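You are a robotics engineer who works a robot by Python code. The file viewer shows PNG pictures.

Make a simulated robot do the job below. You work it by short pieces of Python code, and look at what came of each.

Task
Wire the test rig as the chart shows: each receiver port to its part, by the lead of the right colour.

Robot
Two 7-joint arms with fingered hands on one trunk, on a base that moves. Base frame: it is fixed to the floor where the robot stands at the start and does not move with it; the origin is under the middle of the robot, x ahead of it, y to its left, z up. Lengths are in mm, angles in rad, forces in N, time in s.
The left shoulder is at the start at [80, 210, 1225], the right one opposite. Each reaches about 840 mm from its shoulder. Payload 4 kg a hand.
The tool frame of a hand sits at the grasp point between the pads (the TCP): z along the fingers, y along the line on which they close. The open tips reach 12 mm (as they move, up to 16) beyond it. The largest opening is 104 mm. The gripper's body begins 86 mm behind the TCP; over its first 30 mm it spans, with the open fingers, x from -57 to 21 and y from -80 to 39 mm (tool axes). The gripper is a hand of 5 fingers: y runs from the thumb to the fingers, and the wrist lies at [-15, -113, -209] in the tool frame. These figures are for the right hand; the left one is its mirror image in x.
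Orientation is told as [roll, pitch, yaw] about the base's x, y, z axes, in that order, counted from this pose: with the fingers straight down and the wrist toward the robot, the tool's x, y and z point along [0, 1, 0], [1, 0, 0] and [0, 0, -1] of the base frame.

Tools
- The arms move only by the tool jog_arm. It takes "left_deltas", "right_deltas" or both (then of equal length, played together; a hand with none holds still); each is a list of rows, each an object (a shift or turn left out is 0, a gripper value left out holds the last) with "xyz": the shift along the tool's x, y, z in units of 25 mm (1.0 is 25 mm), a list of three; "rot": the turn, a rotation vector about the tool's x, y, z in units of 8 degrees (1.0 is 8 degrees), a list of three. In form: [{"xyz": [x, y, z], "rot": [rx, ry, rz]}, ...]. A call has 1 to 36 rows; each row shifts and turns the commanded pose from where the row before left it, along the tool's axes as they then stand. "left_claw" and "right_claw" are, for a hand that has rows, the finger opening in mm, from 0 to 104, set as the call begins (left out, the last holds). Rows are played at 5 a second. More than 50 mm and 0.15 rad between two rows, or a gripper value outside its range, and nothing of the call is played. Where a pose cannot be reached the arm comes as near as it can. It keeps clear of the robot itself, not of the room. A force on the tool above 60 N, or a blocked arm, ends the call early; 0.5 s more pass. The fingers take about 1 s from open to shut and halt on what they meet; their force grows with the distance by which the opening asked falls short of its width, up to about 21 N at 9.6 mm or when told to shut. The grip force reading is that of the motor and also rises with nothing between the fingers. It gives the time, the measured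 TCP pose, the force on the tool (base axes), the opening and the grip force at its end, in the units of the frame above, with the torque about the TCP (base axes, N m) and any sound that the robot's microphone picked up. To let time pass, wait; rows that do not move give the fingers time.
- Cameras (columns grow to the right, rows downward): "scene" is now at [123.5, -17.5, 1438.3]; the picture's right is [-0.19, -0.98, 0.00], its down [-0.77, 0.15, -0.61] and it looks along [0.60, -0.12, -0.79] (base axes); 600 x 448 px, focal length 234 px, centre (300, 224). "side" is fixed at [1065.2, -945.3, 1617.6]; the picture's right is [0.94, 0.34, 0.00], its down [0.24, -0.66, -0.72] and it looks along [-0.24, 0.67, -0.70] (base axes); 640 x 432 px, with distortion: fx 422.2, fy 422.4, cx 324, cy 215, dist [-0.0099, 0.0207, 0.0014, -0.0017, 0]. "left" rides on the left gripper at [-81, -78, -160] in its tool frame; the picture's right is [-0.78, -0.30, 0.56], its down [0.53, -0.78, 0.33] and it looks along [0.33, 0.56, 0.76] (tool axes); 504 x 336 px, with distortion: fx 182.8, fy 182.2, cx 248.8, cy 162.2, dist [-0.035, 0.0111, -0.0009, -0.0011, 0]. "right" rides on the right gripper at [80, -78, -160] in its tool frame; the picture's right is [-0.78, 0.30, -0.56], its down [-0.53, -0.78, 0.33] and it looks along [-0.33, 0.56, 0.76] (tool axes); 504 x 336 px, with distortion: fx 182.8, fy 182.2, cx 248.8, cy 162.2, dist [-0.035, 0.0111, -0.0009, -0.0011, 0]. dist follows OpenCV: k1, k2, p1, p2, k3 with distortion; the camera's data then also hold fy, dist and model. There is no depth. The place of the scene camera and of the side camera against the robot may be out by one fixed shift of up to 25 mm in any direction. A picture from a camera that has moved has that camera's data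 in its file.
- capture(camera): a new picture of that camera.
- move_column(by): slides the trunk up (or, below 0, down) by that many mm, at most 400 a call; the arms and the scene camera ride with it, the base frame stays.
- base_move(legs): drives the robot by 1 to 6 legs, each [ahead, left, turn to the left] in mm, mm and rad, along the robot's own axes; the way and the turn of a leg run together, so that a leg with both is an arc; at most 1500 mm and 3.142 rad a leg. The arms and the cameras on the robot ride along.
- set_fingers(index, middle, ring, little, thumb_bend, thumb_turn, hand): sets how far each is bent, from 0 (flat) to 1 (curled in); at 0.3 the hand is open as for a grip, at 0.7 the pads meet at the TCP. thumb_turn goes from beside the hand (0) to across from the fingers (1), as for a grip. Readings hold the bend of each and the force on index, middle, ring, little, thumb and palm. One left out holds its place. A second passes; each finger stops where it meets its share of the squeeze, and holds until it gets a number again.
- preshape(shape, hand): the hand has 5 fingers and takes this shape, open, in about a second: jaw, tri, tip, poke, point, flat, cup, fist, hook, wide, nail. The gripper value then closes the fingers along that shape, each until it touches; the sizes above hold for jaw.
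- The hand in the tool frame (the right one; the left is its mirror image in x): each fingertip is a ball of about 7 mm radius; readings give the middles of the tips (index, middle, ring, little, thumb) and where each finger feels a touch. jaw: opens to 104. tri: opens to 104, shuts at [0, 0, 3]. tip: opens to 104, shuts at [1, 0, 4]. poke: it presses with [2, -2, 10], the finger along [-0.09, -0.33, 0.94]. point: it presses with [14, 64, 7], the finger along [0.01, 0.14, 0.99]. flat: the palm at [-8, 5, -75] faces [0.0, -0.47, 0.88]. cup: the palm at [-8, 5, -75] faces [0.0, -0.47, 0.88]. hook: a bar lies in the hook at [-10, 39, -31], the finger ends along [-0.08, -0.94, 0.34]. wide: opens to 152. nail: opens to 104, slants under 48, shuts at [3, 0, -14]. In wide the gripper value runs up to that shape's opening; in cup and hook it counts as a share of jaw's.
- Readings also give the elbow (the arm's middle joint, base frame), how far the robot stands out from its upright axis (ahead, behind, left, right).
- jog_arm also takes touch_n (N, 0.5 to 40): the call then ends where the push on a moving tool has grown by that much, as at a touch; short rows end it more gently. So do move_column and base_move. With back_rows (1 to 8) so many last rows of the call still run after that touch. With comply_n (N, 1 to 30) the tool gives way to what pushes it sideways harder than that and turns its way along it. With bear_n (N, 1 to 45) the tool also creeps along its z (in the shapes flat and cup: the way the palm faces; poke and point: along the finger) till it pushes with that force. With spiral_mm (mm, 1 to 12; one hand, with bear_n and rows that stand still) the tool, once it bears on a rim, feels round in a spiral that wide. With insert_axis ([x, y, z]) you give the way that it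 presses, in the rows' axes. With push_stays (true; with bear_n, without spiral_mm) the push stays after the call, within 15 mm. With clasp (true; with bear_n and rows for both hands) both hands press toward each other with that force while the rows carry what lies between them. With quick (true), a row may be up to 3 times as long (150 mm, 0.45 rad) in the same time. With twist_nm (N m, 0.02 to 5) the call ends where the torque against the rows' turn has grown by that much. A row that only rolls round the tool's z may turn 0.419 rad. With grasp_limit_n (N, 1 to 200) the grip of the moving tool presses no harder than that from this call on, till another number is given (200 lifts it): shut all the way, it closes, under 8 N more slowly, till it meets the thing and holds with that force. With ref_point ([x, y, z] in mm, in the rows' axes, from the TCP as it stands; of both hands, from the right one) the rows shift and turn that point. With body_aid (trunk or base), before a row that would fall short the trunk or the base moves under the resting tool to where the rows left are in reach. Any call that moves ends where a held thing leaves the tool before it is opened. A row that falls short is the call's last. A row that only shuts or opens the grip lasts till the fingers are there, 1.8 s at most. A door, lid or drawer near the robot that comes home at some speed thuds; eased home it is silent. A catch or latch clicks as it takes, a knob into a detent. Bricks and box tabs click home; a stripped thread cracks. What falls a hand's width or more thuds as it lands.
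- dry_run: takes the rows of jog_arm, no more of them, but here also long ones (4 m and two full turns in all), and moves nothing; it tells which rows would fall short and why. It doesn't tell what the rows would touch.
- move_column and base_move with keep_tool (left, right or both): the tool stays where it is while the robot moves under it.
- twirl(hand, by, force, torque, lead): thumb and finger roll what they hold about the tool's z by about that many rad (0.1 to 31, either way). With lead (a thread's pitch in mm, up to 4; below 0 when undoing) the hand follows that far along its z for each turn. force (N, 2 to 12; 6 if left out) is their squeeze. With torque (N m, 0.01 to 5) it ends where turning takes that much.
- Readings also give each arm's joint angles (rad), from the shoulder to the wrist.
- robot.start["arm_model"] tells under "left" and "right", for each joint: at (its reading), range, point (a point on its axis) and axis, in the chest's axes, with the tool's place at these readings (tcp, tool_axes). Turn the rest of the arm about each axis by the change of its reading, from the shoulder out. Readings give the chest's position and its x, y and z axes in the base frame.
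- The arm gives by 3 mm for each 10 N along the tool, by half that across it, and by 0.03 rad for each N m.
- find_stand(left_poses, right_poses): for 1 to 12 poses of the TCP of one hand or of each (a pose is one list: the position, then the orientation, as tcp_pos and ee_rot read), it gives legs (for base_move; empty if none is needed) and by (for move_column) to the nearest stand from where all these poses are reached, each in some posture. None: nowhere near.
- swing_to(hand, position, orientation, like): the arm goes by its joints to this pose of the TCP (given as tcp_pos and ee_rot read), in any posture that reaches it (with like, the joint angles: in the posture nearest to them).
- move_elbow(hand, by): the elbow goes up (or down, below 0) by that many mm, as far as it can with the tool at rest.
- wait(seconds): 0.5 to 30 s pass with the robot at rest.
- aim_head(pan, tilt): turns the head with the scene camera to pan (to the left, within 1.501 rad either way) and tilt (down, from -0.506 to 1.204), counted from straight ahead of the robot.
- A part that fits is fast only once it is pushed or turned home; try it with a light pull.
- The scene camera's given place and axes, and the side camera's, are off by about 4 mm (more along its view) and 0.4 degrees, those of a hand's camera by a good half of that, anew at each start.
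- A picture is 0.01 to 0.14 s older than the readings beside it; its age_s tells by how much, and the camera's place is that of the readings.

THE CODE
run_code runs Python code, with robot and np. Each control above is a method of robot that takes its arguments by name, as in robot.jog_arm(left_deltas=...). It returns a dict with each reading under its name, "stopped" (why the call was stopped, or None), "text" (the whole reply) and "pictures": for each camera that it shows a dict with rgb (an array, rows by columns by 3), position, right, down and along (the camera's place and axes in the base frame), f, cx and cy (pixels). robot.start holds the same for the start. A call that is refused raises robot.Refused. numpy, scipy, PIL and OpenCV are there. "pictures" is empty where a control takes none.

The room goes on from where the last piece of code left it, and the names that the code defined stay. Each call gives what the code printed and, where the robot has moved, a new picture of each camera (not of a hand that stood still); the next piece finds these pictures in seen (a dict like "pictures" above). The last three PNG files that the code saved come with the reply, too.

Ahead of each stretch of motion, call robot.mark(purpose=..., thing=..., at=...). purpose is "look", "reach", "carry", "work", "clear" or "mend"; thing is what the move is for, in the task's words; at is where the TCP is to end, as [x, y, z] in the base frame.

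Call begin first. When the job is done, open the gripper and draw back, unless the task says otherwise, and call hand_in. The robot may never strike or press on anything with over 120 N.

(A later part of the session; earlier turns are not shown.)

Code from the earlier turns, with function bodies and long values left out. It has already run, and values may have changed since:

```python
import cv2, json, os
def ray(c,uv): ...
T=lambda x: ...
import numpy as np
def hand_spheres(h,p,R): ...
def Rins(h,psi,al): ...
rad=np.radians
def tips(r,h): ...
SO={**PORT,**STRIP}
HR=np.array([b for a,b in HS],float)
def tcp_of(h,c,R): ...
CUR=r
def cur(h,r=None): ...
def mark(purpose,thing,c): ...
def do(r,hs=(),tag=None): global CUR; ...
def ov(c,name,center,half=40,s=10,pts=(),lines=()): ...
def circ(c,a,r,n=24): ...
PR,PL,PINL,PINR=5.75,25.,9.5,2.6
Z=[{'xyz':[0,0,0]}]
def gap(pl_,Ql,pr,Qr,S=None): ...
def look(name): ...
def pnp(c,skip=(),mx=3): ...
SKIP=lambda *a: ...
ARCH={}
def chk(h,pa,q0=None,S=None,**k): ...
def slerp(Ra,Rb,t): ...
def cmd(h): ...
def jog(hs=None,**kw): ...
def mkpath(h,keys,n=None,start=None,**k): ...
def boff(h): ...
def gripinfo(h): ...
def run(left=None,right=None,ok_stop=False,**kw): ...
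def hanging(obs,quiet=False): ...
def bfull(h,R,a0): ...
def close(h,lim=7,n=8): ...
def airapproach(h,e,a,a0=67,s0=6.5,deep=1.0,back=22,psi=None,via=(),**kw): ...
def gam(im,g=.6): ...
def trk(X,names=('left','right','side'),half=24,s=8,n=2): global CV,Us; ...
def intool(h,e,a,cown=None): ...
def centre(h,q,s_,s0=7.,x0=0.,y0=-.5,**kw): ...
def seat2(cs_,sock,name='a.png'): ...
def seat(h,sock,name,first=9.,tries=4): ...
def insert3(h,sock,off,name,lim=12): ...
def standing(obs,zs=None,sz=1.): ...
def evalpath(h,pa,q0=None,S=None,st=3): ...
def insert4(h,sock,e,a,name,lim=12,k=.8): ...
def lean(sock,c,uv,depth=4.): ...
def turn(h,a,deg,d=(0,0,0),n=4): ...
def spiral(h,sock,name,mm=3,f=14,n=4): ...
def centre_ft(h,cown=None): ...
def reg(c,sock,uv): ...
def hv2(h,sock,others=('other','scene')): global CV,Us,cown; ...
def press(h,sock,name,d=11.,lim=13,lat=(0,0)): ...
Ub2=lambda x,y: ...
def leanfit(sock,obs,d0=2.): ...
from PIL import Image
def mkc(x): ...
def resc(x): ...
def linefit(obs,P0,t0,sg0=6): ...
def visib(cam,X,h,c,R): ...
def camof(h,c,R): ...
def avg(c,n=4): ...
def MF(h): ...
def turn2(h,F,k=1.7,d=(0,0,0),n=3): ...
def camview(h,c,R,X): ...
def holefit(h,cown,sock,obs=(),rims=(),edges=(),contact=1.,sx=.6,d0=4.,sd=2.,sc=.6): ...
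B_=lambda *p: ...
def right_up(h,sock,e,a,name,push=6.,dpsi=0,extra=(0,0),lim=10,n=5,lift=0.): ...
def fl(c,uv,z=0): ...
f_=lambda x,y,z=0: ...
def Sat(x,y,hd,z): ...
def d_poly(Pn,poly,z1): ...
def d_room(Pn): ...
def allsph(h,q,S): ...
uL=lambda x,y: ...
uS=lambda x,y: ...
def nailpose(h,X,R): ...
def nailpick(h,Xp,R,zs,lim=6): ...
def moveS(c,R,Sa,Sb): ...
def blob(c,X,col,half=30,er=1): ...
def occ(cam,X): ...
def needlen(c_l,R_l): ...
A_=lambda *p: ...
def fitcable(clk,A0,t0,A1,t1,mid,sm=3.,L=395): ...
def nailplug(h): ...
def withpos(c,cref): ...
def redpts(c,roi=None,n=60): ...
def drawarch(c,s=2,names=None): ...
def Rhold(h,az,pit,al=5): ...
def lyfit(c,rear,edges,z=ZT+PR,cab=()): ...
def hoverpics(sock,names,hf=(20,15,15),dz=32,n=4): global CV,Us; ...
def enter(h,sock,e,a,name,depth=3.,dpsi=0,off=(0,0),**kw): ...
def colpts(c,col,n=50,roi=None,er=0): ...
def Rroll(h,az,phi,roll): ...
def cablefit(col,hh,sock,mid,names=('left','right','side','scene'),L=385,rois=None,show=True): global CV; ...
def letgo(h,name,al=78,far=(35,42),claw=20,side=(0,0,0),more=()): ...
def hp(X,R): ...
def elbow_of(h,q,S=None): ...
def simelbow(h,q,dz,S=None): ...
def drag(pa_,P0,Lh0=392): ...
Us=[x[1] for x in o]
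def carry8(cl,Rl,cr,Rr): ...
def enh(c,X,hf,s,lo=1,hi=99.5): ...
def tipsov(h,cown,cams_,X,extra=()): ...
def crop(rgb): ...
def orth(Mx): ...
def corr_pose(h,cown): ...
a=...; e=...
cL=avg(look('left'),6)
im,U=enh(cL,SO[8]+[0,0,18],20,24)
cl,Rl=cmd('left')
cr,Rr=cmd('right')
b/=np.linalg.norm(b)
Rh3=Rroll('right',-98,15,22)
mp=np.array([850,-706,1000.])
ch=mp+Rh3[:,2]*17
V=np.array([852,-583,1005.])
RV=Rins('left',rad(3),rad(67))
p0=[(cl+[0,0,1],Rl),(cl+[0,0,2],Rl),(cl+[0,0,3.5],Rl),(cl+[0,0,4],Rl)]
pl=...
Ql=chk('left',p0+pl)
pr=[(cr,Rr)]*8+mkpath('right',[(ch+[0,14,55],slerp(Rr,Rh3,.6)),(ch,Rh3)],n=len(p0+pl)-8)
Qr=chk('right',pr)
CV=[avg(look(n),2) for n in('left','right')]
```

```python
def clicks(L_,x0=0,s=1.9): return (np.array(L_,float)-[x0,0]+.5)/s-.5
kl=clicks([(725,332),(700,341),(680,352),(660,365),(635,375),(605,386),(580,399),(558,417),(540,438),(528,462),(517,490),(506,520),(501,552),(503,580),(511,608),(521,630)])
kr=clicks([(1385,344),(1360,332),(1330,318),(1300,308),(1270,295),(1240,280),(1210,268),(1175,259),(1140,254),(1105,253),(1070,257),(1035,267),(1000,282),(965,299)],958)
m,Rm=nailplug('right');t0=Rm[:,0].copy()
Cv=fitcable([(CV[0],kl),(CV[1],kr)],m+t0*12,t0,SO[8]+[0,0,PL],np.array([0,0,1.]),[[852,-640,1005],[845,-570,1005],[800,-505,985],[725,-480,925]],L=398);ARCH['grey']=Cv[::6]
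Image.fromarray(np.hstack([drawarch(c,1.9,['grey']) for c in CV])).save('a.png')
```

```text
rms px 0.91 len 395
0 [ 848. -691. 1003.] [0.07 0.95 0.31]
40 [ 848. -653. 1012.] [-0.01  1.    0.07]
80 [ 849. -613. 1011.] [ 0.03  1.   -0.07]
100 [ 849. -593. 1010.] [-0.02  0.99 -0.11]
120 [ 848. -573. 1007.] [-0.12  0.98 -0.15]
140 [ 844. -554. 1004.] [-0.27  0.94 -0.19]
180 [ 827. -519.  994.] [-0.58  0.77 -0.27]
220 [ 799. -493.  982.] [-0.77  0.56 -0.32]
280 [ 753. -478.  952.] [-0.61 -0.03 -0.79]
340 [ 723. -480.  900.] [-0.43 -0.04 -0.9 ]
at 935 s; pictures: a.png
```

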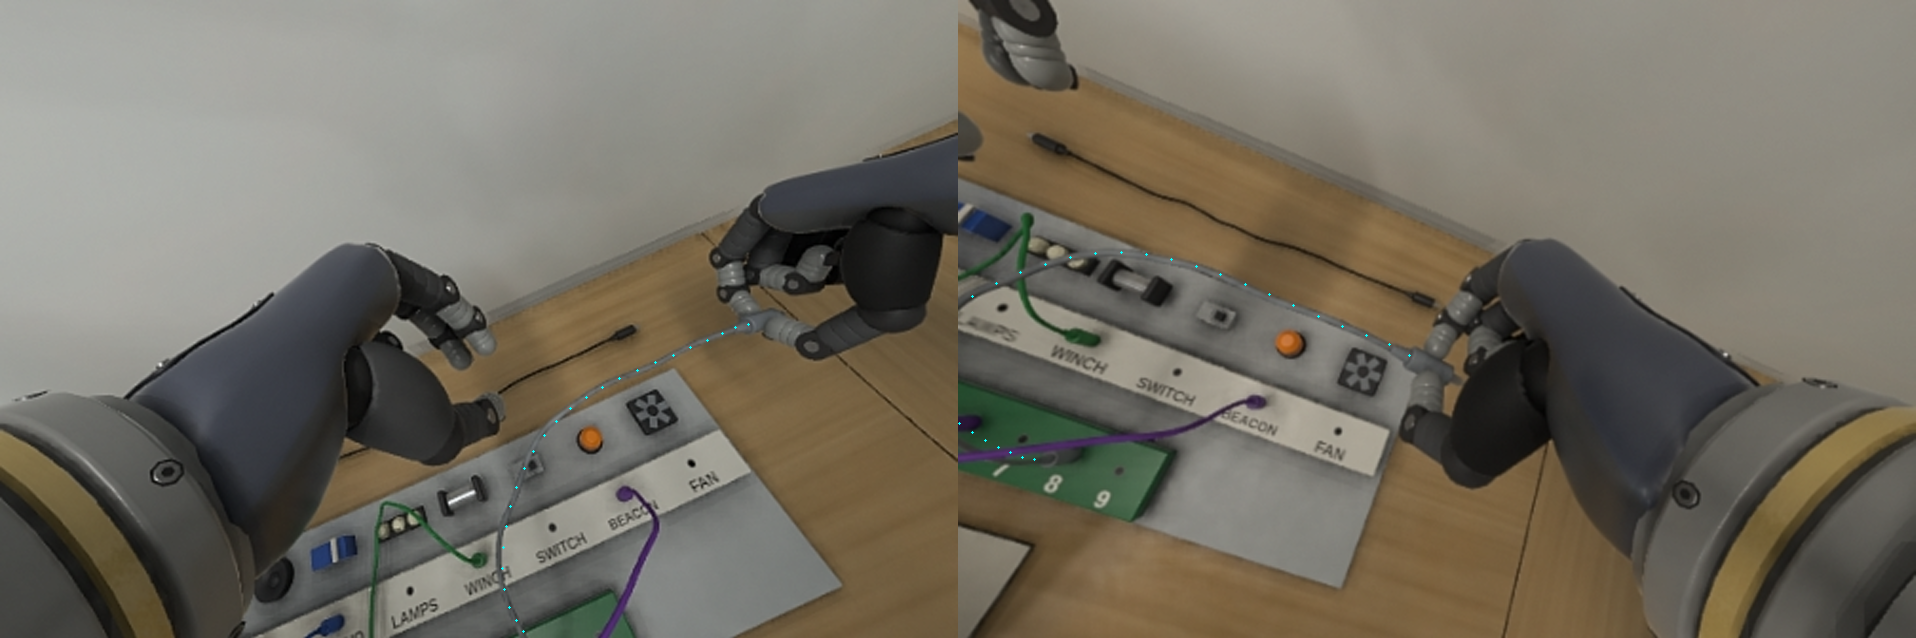

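```python
V=Cv[110];RV=Rins('left',rad(0),rad(67));cv_=V+RV[:,2]*15
pl=mkpath('left',[(cv_-RV[:,2]*42,RV),(cv_,RV)],v=12);Ql=chk('left',pl);print(gap(pl,Ql,[cur('right')],[np.array(CUR['right_joint angles'])]))
mark('reach','grey lead, cable',cv_);r=run(left=pl,left_claw=30)
r=jog(left_deltas=Z*3,left_claw=0,grasp_limit_n=7);gripinfo('left')
trk(cv_,names=('left','right'),half=40,s=9,n=1);Image.fromarray(gam(np.array(Image.open('a.png')))).save('a.png')
```

```text
left n 11 armcl 76 handcl 105 jm 0.44 err 0.0 sw [119, 120, 122, 124] qend [ 0.06  1.12 -2.08  1.49  0.22 -0.97  2.29]
  rig 157@10 table 199 {'grey': '1@10'}
46
left c [ 848.8 -588.9  993.9] sw 124 jm 0.48 armcl 74 F [-0.6 -0.2 -0.2] w 29.9 ff [0.1, 0.0]
  err {'left': [-0.1, -0.2, -0.7]}
left c [ 848.9 -589.1  994.3] sw 124 jm 0.49 armcl 75 F [-0.1 -0.7 -0.2] w 0.1 ff [0.1, 0.0]
  tips [[-9.7, 1.8, 4.1], [9.1, 1.3, 5.0], [0.7, -5.6, 3.5]] touch None [0.1, 0.0, 0.0, 0.0, 0.0, 0.0]
at 940 s; pictures: scene, left, side, a.png
```

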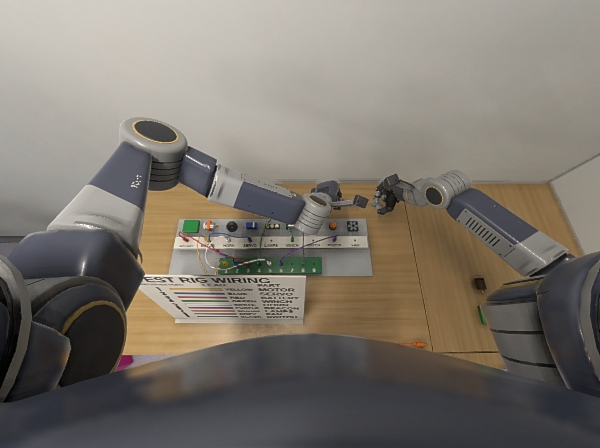

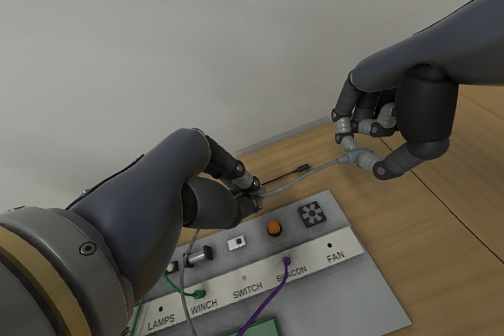

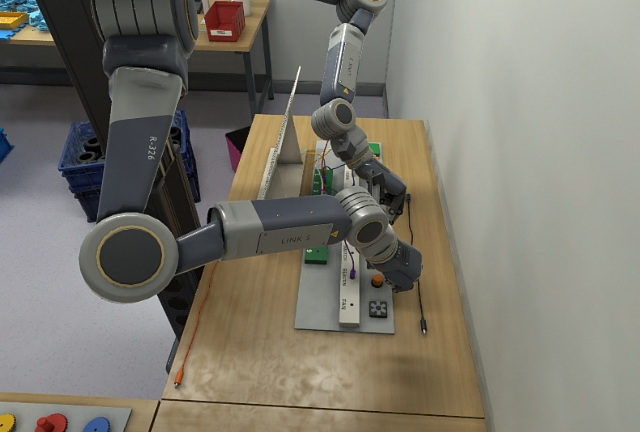

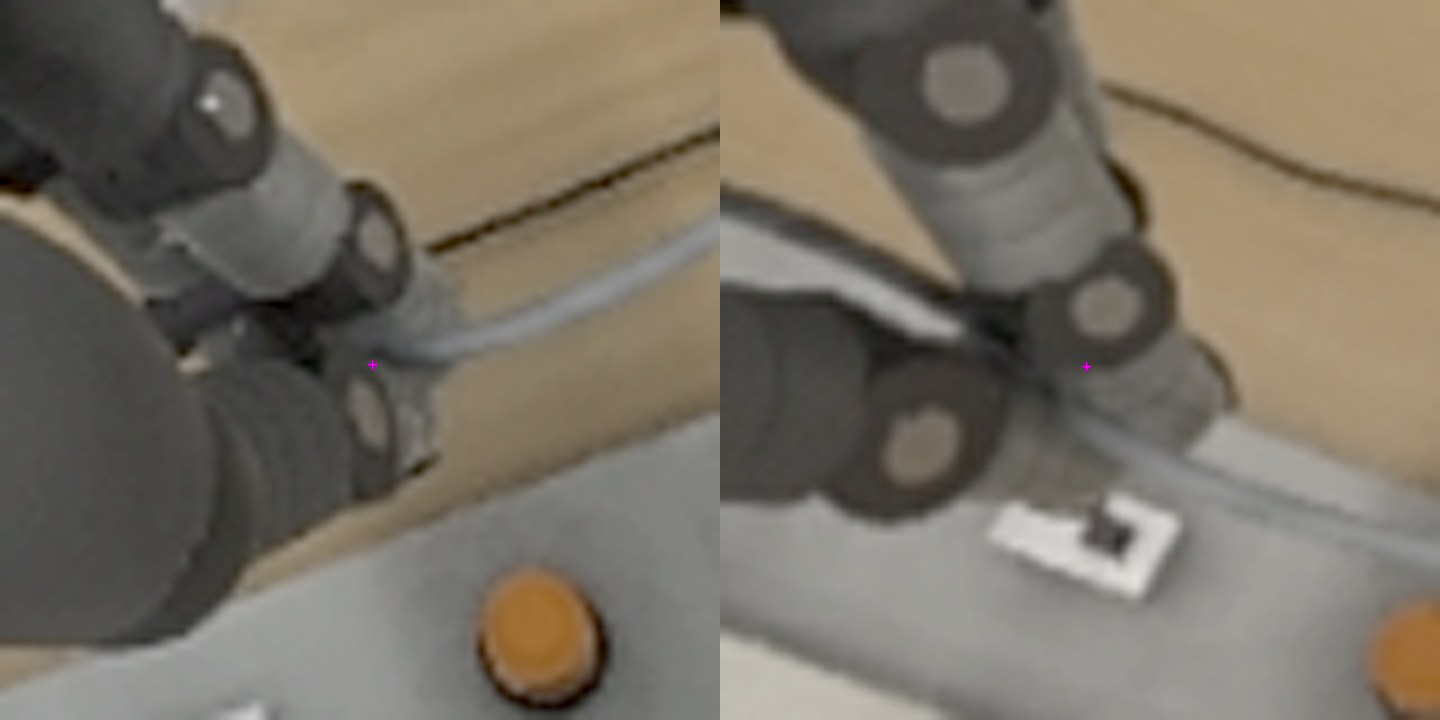

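```python
def plane(c,u0,u1):
    o,v0=ray(c,u0);_,v1=ray(c,u1);n=np.cross(T(v0),T(v1));n/=np.linalg.norm(n);return n,n@T(o)
def online(c,uvs,n,d):
    out=[]
    for u in uvs: o,v=ray(c,u);o,v=T(o),T(v);out.append(o+v*(d-n@o)/(n@v))
    return np.array(out)
n,d_=plane(CV[1],Us[1](370,428),Us[1](560,497))
P_=online(CV[0],[Us[0](*u) for u in[(385,352),(420,355),(470,340),(550,308)]],n,d_);print(P_.round(1))
cc,R=corr_pose('left',CV[0]);p=tcp_of('left',cc,R);print(((P_-p)@R).round(1));print(T(tips(CUR,'left'))[[0,1,4]].round(1))
```

```text
[[ 838.4 -591.8 1021.4]
 [ 839.7 -594.7 1014.3]
 [ 840.3 -600.1 1011.8]
 [ 840.7 -609.1 1011.1]]
[[-14.7 -10.9 -18.8]
 [-14.6  -9.6 -11.1]
 [-18.6  -9.   -6.7]
 [-26.6  -8.7  -2.6]]
[[ 850.7 -597.8  997.3]
 [ 850.2 -580.8  989.1]
 [ 843.3 -587.9  993.8]]
at 940 s; pictures: none, as the robot has not moved
```

```python
for c_,U_,L_ in[(CV[0],Us[0],[(385,352),(420,355),(470,340),(550,308),(700,235)]),(CV[1],Us[1],[(20,200),(150,260),(270,340),(370,428),(460,467),(560,497)])]:
    print(online(c_,[U_(*u) for u in L_],np.array([1.,0,0]),847.5).round(1).tolist())
cs=avg(look('side'),5);sc_=avg(look('scene'),5)
Image.fromarray(np.hstack([gam(ov(cs,None,cv_,30,14)[0]),gam(ov(sc_,None,cv_+[0,-30,0],30,14,pts=[cv_])[0])])).save('a.png')
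```

```text
[[847.5, -590.8, 999.9], [847.5, -594.3, 995.4], [847.5, -600.3, 994.2], [847.5, -610.2, 994.4], [847.5, -628.8, 998.4]]
[[847.5, -564.0, 1014.6], [847.5, -574.6, 1011.2], [847.5, -579.6, 995.7], [847.5, -579.2, 966.3], [847.5, -589.6, 963.8], [847.5, -604.1, 970.5]]
at 946 s; pictures: a.png
```

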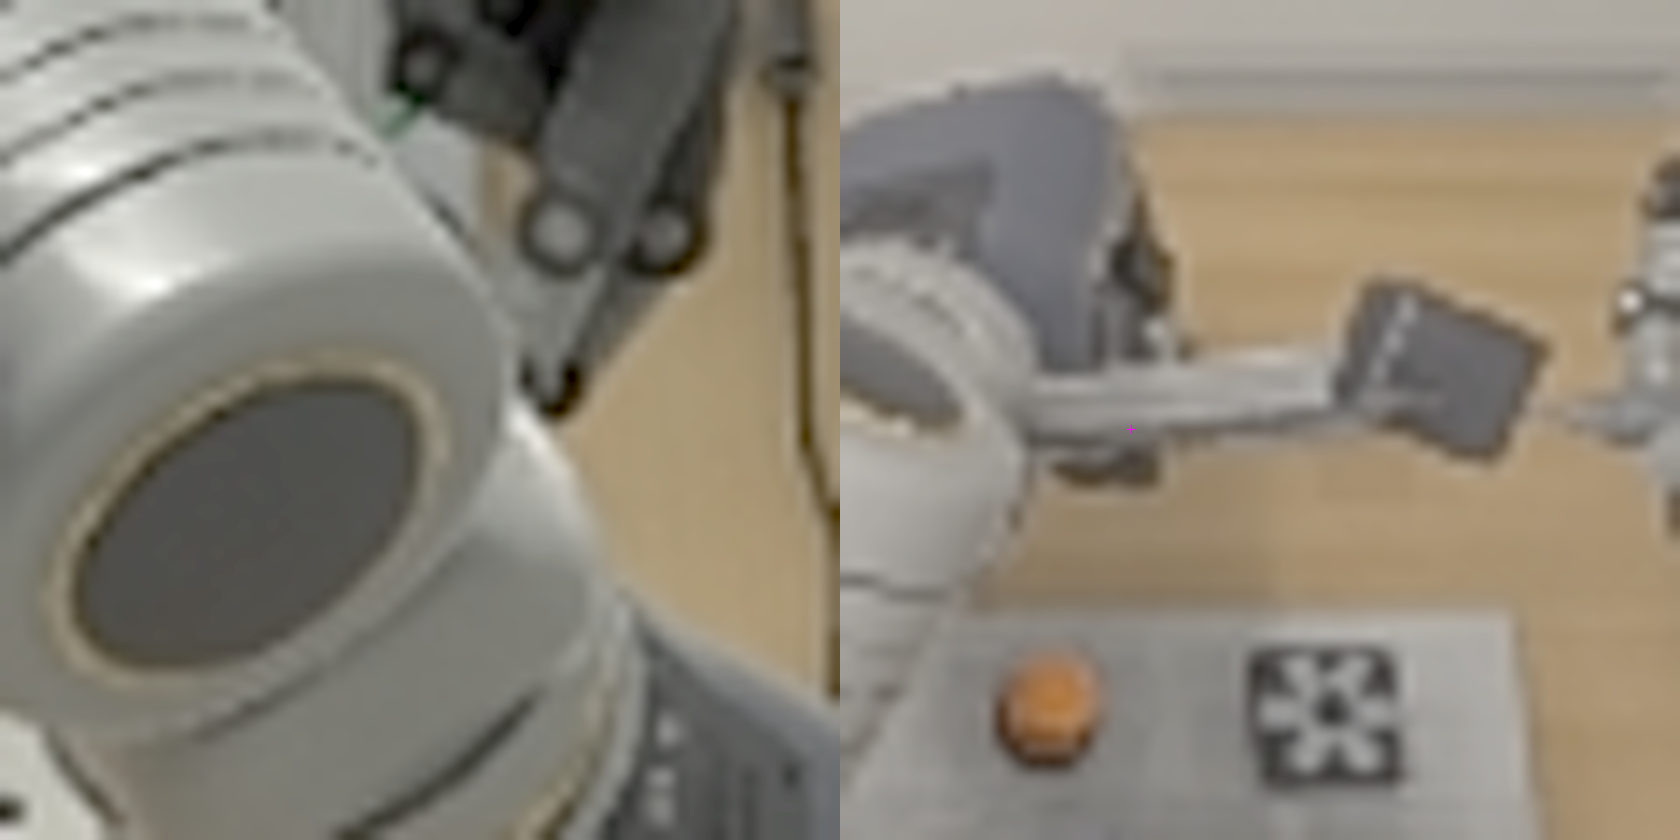

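```python
cr,Rr=cmd('right');e0=np.array([838,-626,920.])
R2=Rins('right',rad(14),rad(75));b=bfull('right',R2,75);so_=e0-b*66+[0,0,8]
p1=mkpath('right',[(cr+[-3,14,-45],Rr)],v=10,ramp=1.5)
p2=mkpath('right',[(p1[-1][0]+[0,-12,14],Rr),(so_+[0,-18,20],slerp(Rr,R2,.7)),(so_,R2)],start=p1[-1],v=16,ramp=1.5)
Q=chk('right',p1+p2);print(gap([cur('left')],[np.array(CUR['left_joint angles'])],p1+p2,Q))
mark('carry','grey lead',p1[-1][0]);r=run(right=p1)
mark('reach','grey lead, free plug',so_);r=run(right=p1[-1:]*2+p2,right_claw=30)
do(robot.preshape(shape='tri',hand='right'),[])
trk(e0,names=('right','left'),half=45,s=7,n=2);Image.fromarray(gam(np.array(Image.open('a.png')))).save('a.png')
```

```text
right n 14 armcl 214 handcl 143 jm 0.4 err 0.0 sw [61, 60, 60, 63, 65] qend [ 1.4   0.92 -2.17  1.49  1.   -0.37  0.22]
  rig 119@13 table 133 {'grey': '1@6'}
41
right c [ 843.  -687.8  939.7] sw 59 jm 0.47 armcl 219 F [ 0.4  1.7 -0.1] w 5.7 ff [5.1, 5.1]
  err {'right': [-0.3, -1.3, 0.4]}
right c [ 854.9 -690.7  926.9] sw 65 jm 0.4 armcl 239 F [-0.1 -0.1 -0.9] w 29.4 ff [0.0, 0.0]
  err {'right': [0.9, -0.7, -1.1]}
at 953 s; pictures: scene, right, side, a.png
```

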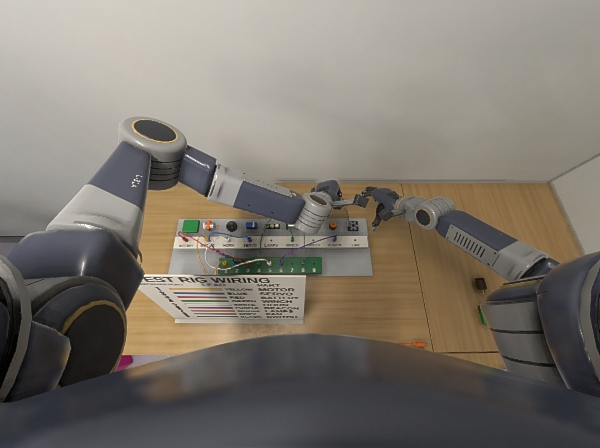

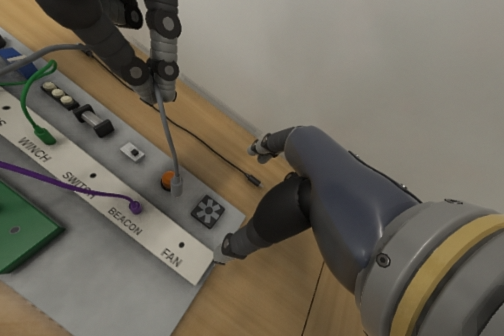

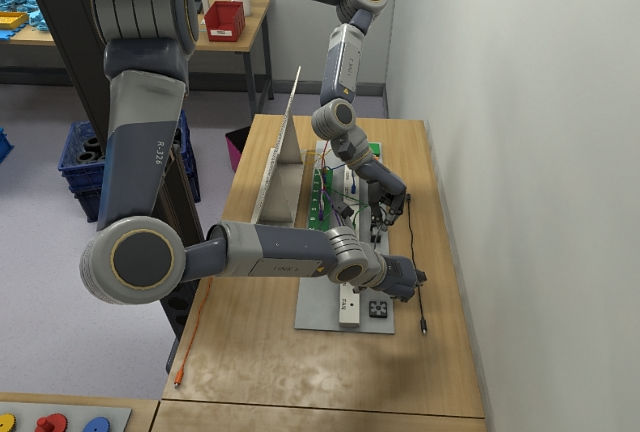

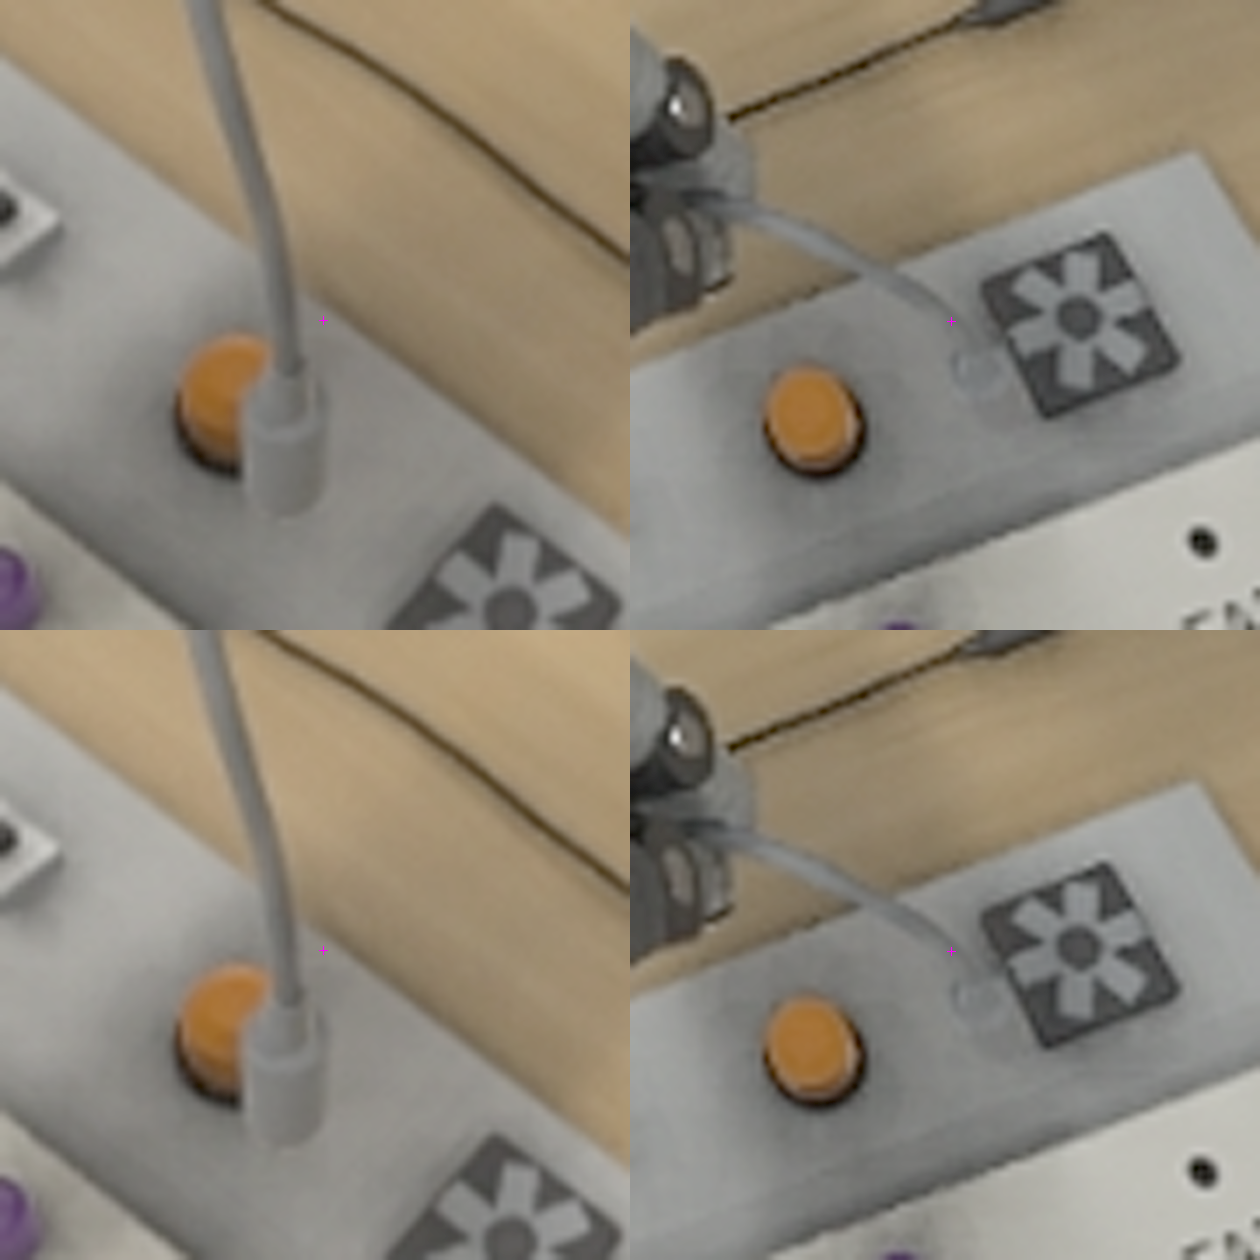

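```python
import inspect
print(cur('left')[0].round(1),cur('right')[0].round(1))
e0=np.array([828,-630,912.])
cR=avg(look('right'));cL=avg(look('left'));cS=avg(look('side'))
o=[enh(c_,e0,40,8) for c_ in (cR,cL,cS)];Us=[x[1] for x in o]
Image.fromarray(np.hstack([x[0] for x in o])).save('a.png')
Image.fromarray(np.hstack([np.array(Image.fromarray(c_['rgb']).resize((1000,667),Image.BICUBIC)) for c_ in (cR,cL)])).save('b.png')
```

```text
[ 847.8 -589.   994.5] [ 854.8 -691.   927.1]
at 953 s; pictures: a.png, b.png
```

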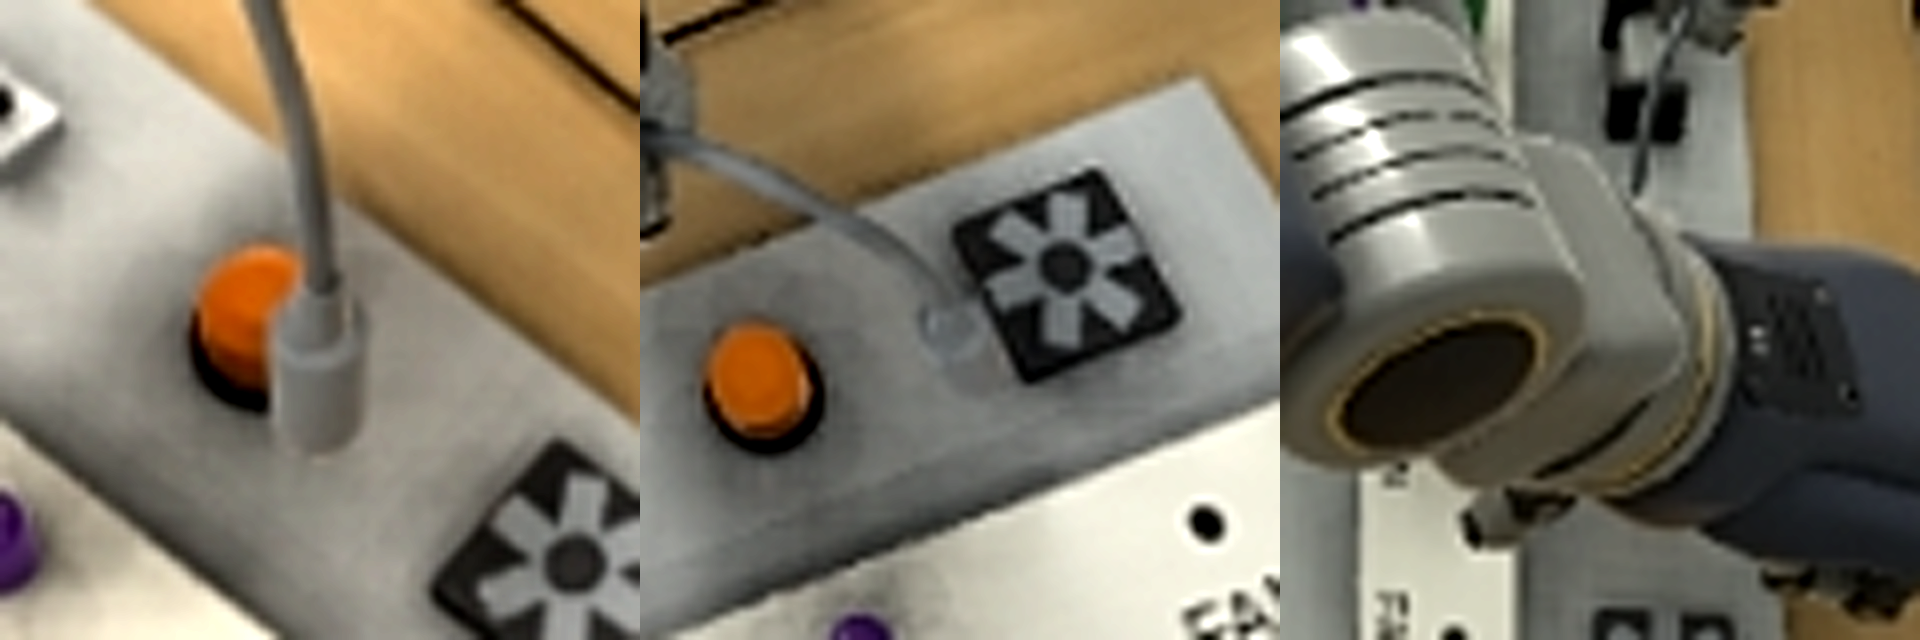

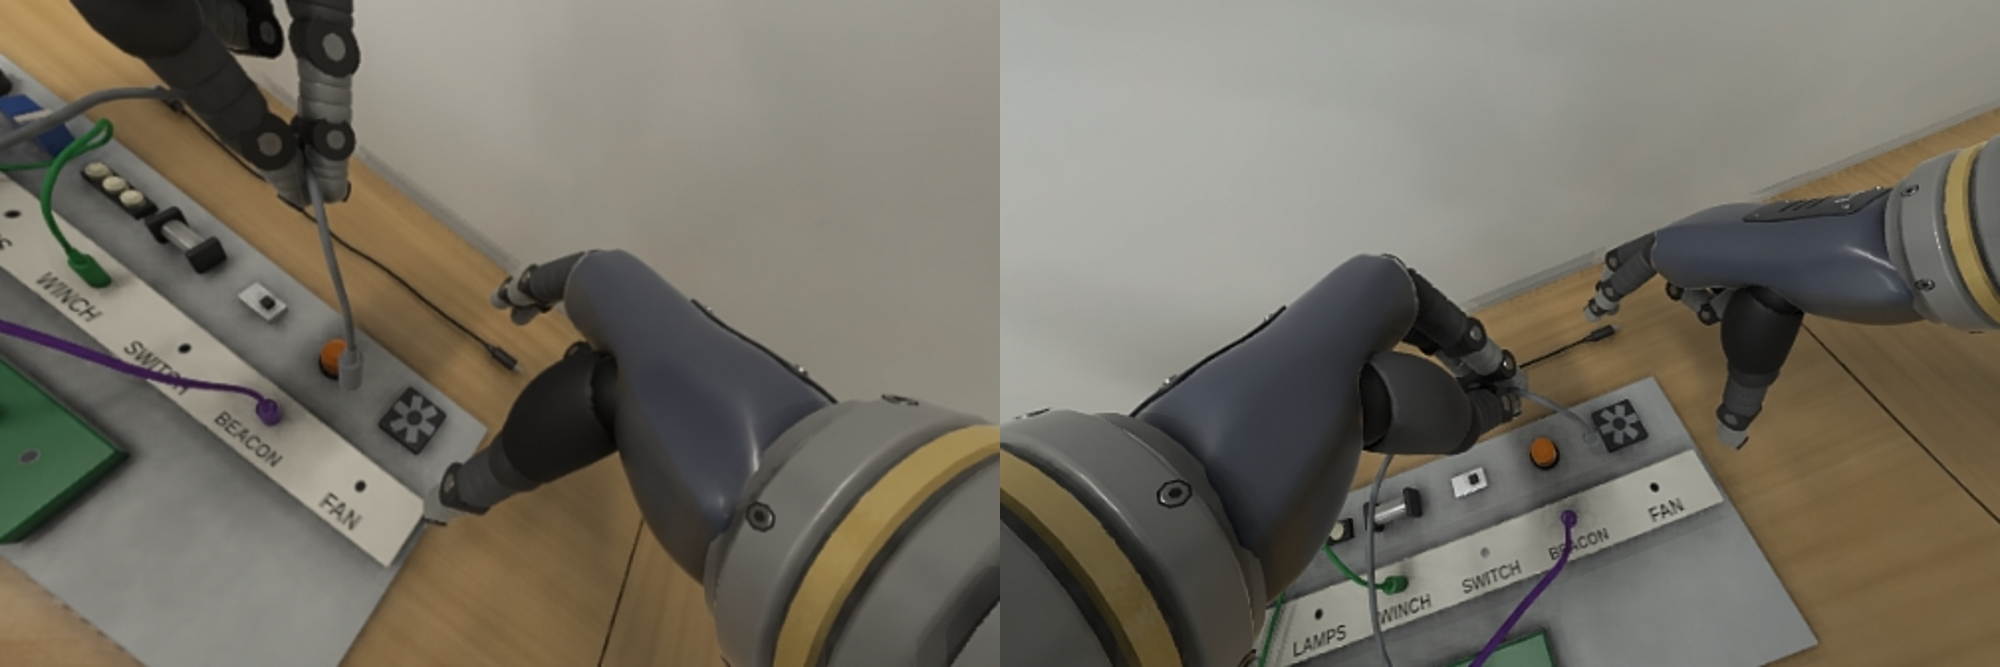

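```python
pR=pnp(cR,skip=SKIP('FAN') if False else [k for k in SO if k not in ('FAN','SWITCH','LAMPS')]);pL=pnp(cL,skip=[k for k in SO if k not in ('FAN','LAMPS')])
for A,B in ((cR,cL),(pR,pL)):
    e,a=hanging([(A,Us[0](321,330),Us[0](316,420),.4),(B,Us[1](310,330),Us[1](332,372),.5)])
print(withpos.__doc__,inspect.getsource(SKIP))
print(list(ARCH.keys()))
```

```text
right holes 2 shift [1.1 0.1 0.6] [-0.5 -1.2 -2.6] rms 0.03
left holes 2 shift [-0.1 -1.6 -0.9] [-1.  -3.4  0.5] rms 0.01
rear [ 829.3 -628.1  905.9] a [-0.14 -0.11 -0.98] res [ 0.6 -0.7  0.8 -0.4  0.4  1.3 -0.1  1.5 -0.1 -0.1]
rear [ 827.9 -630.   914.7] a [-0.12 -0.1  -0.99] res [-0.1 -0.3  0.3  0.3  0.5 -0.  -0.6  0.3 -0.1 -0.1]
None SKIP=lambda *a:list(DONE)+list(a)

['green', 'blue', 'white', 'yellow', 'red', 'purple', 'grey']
at 953 s; pictures: none, as the robot has not moved
```

```python
ARCH.pop('grey',None)
mark('reach','grey lead, free plug',e+a*6)
b=np.array([-np.sin(rad(15)),np.cos(rad(15)),0])
r=airapproach('right',e-b*5,a,a0=76,s0=6,deep=.5,psi=15,right_claw=26)
cR=avg(look('right'));cL=avg(look('left'))
o=[enh(c_,e,30,14) for c_ in (cR,cL)];Us=[x[1] for x in o]
Image.fromarray(np.hstack([x[0] for x in o])).save('a.png')
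gripinfo('right')
```

```text
right n 8 armcl 195 handcl 146 jm 0.42 err 0.0 sw [60, 59, 57] qend [ 1.36  0.71 -2.1   1.56  0.58 -0.7   0.48]
  rig 75@7 table 110 {}
  gap 23
right c [ 827.6 -635.4  908.3] sw 57 jm 0.46 armcl 194 F [ 0.4  0.7 -0.5] w 26.3 ff [0.0, 0.0]
  err {'right': [-0.3, -0.3, -0.6]}
  tips [[7.5, 19.7, 4.1], [-9.0, 20.4, 4.6], [-0.9, -21.5, 3.5]] touch None [0.0, 0.0, 0.0, 0.0, 0.0, 0.0]
at 954 s; pictures: scene, right, side, a.png
```

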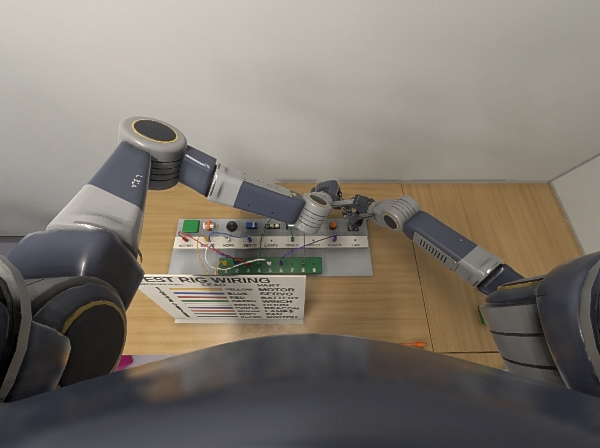

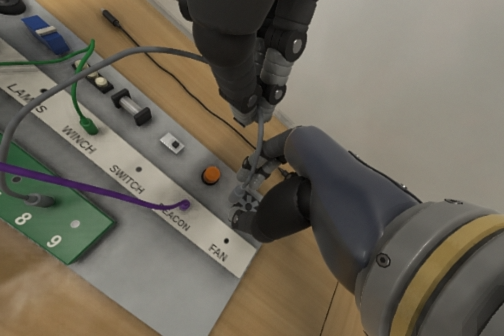

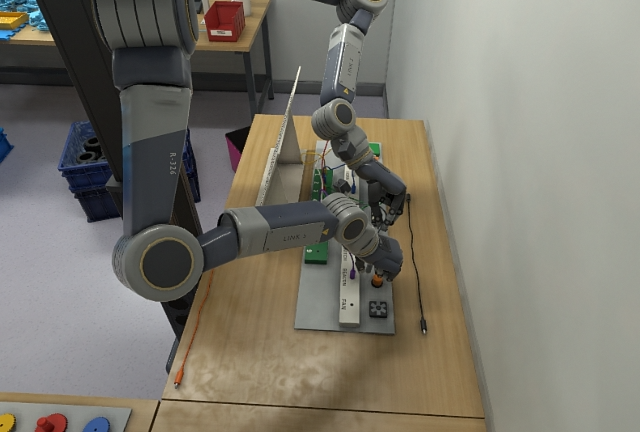

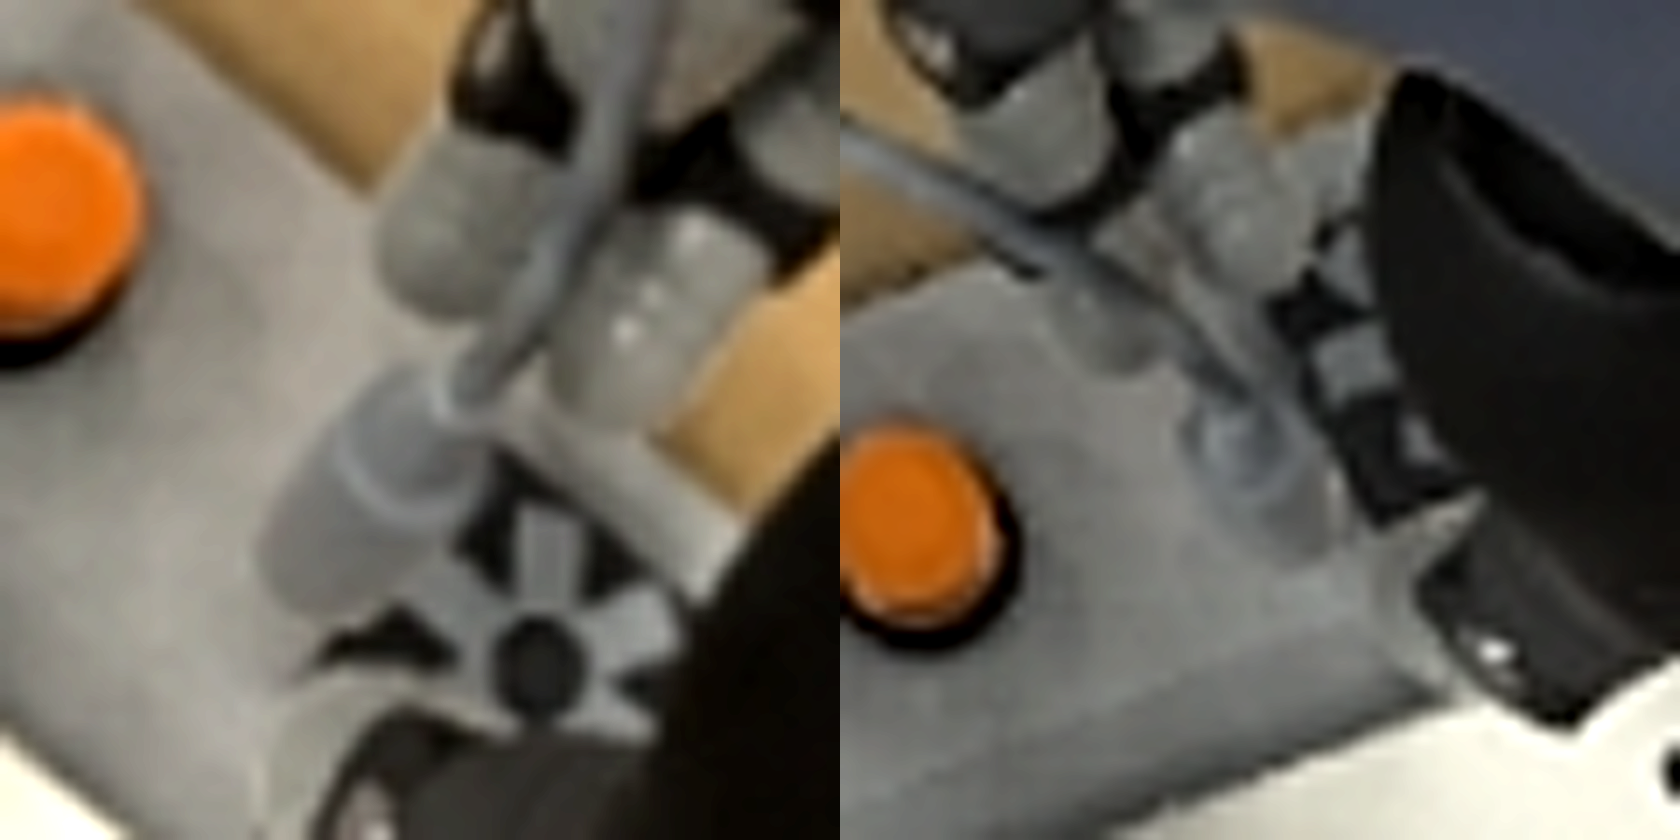

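```python
pR=pnp(cR,skip=[k for k in SO if k not in ('FAN','SWITCH','LAMPS',9,7)]);pL=pnp(cL,skip=[k for k in SO if k not in ('FAN','LAMPS')])
print(list(SO.keys()))
for A,B in ((cR,cL),(pR,pL)):
    e,a=hanging([(A,Us[0](413,437),Us[0](327,545),.4),(B,Us[1](401,445),Us[1](443,515),.5)])
    q,s_=intool('right',e,a,A)
```

```text
right holes 2 shift [ 0.8 -0.2 -0.1] [ 0.1 -1.  -1.4] rms 0.02
left holes 2 shift [ 0.  -1.6 -0.9] [-1.1 -3.4  0.5] rms 0.01
[1, 2, 3, 4, 5, 6, 7, 8, 9, 'BATTERY', 'MOTOR', 'HORN', 'SERVO', 'LAMPS', 'WINCH', 'SWITCH', 'BEACON', 'FAN']
rear [ 828.  -628.8  912.4] a [-0.12 -0.14 -0.98] res [-1.2 -1.3 -1.  -1.1  2.8 -0.7  2.3 -0.7 -0.1 -0.1]
  axis at fingertip level: xy [4.8 0.8] s 3.4 alpha 74 ay -1
rear [ 826.6 -628.9  918.3] a [-0.11 -0.14 -0.98] res [-0.1 -0.2 -0.1  0.   0.4  0.   0.  -0.1 -0.1 -0.1]
  axis at fingertip level: xy [ 5. -2.] s 9.1 alpha 74 ay -0
at 954 s; pictures: none, as the robot has not moved
```

```python
tipsov('right',pR,[(pR,30,14),(pL,30,14)],np.array([827.9,-630,914.7]),extra=[circ(e,a,5.75),circ(e+a*25,a,5.75)])
print(T(pR['position']).round(1),T(pL['position']).round(1))
```

```text
[ 764.4 -603.5 1089.2] [ 774.8 -599.9 1171.4]
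at 954 s; pictures: a.png
```

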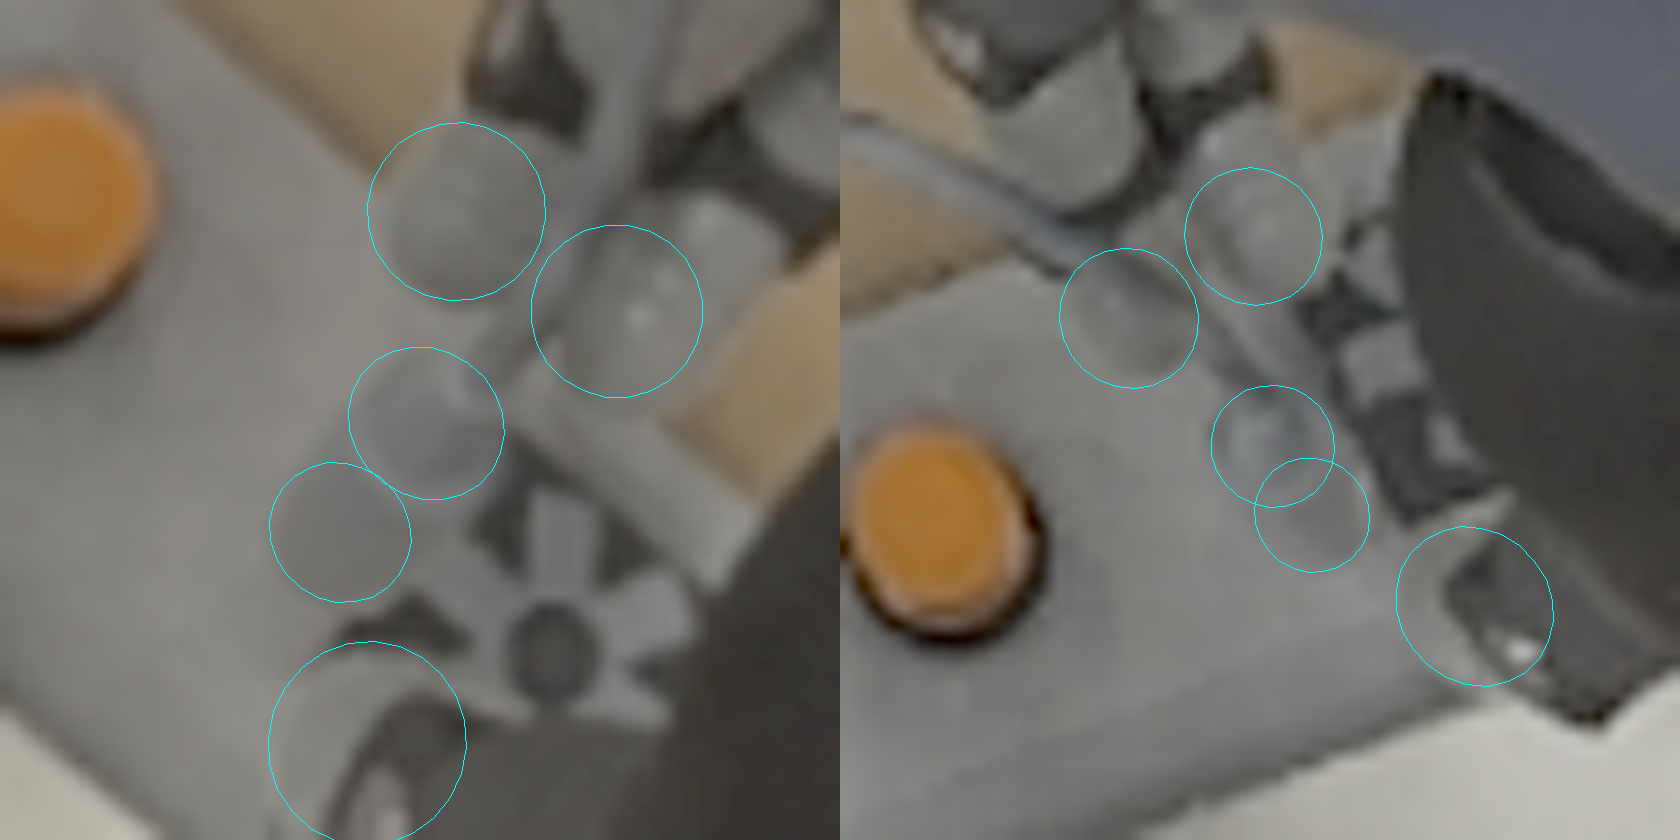

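```python
o_,v_=ray(pR,Us[0](413,437));o_,v_=T(o_),T(v_);e=o_+v_*(914-o_[2])/v_[2];print(e.round(1))
q,s_=intool('right',e,a,pR)
centre('right',q,s_,s0=5.8,x0=-.5,y0=.5)
close('right',7)
cR=avg(look('right'));cL=avg(look('left'))
o=[enh(c_,e,30,14) for c_ in (cR,cL)];Us=[x[1] for x in o]
Image.fromarray(np.hstack([x[0] for x in o])).save('a.png')
```

```text
[ 828.2 -629.6  914. ]
  axis at fingertip level: xy [ 4.3 -0.2] s 5.1 alpha 74 ay -0
right c [ 825.2 -631.2  909.9] sw 56 jm 0.45 armcl 189 F [-0.1 -0.6 -0.1] w 26.7 ff [0.1, 0.0]
right c [ 825.3 -631.5  909.8] sw 56 jm 0.45 armcl 190 F [ 0.3 -0.3 -0.2] w 5.1 ff [3.5, 4.3]
  tips [[9.3, 11.0, 3.6], [-9.6, 7.0, 3.8], [0.4, -9.1, 2.3]] touch [[5.7, 6.9, 2.4], [-4.5, 5.0, 7.3], None, None, [0.8, -3.7, 2.6]] [3.5, 1.5, 0.0, 0.0, 4.3, 0.1]
at 958 s; pictures: scene, right, side, a.png
```

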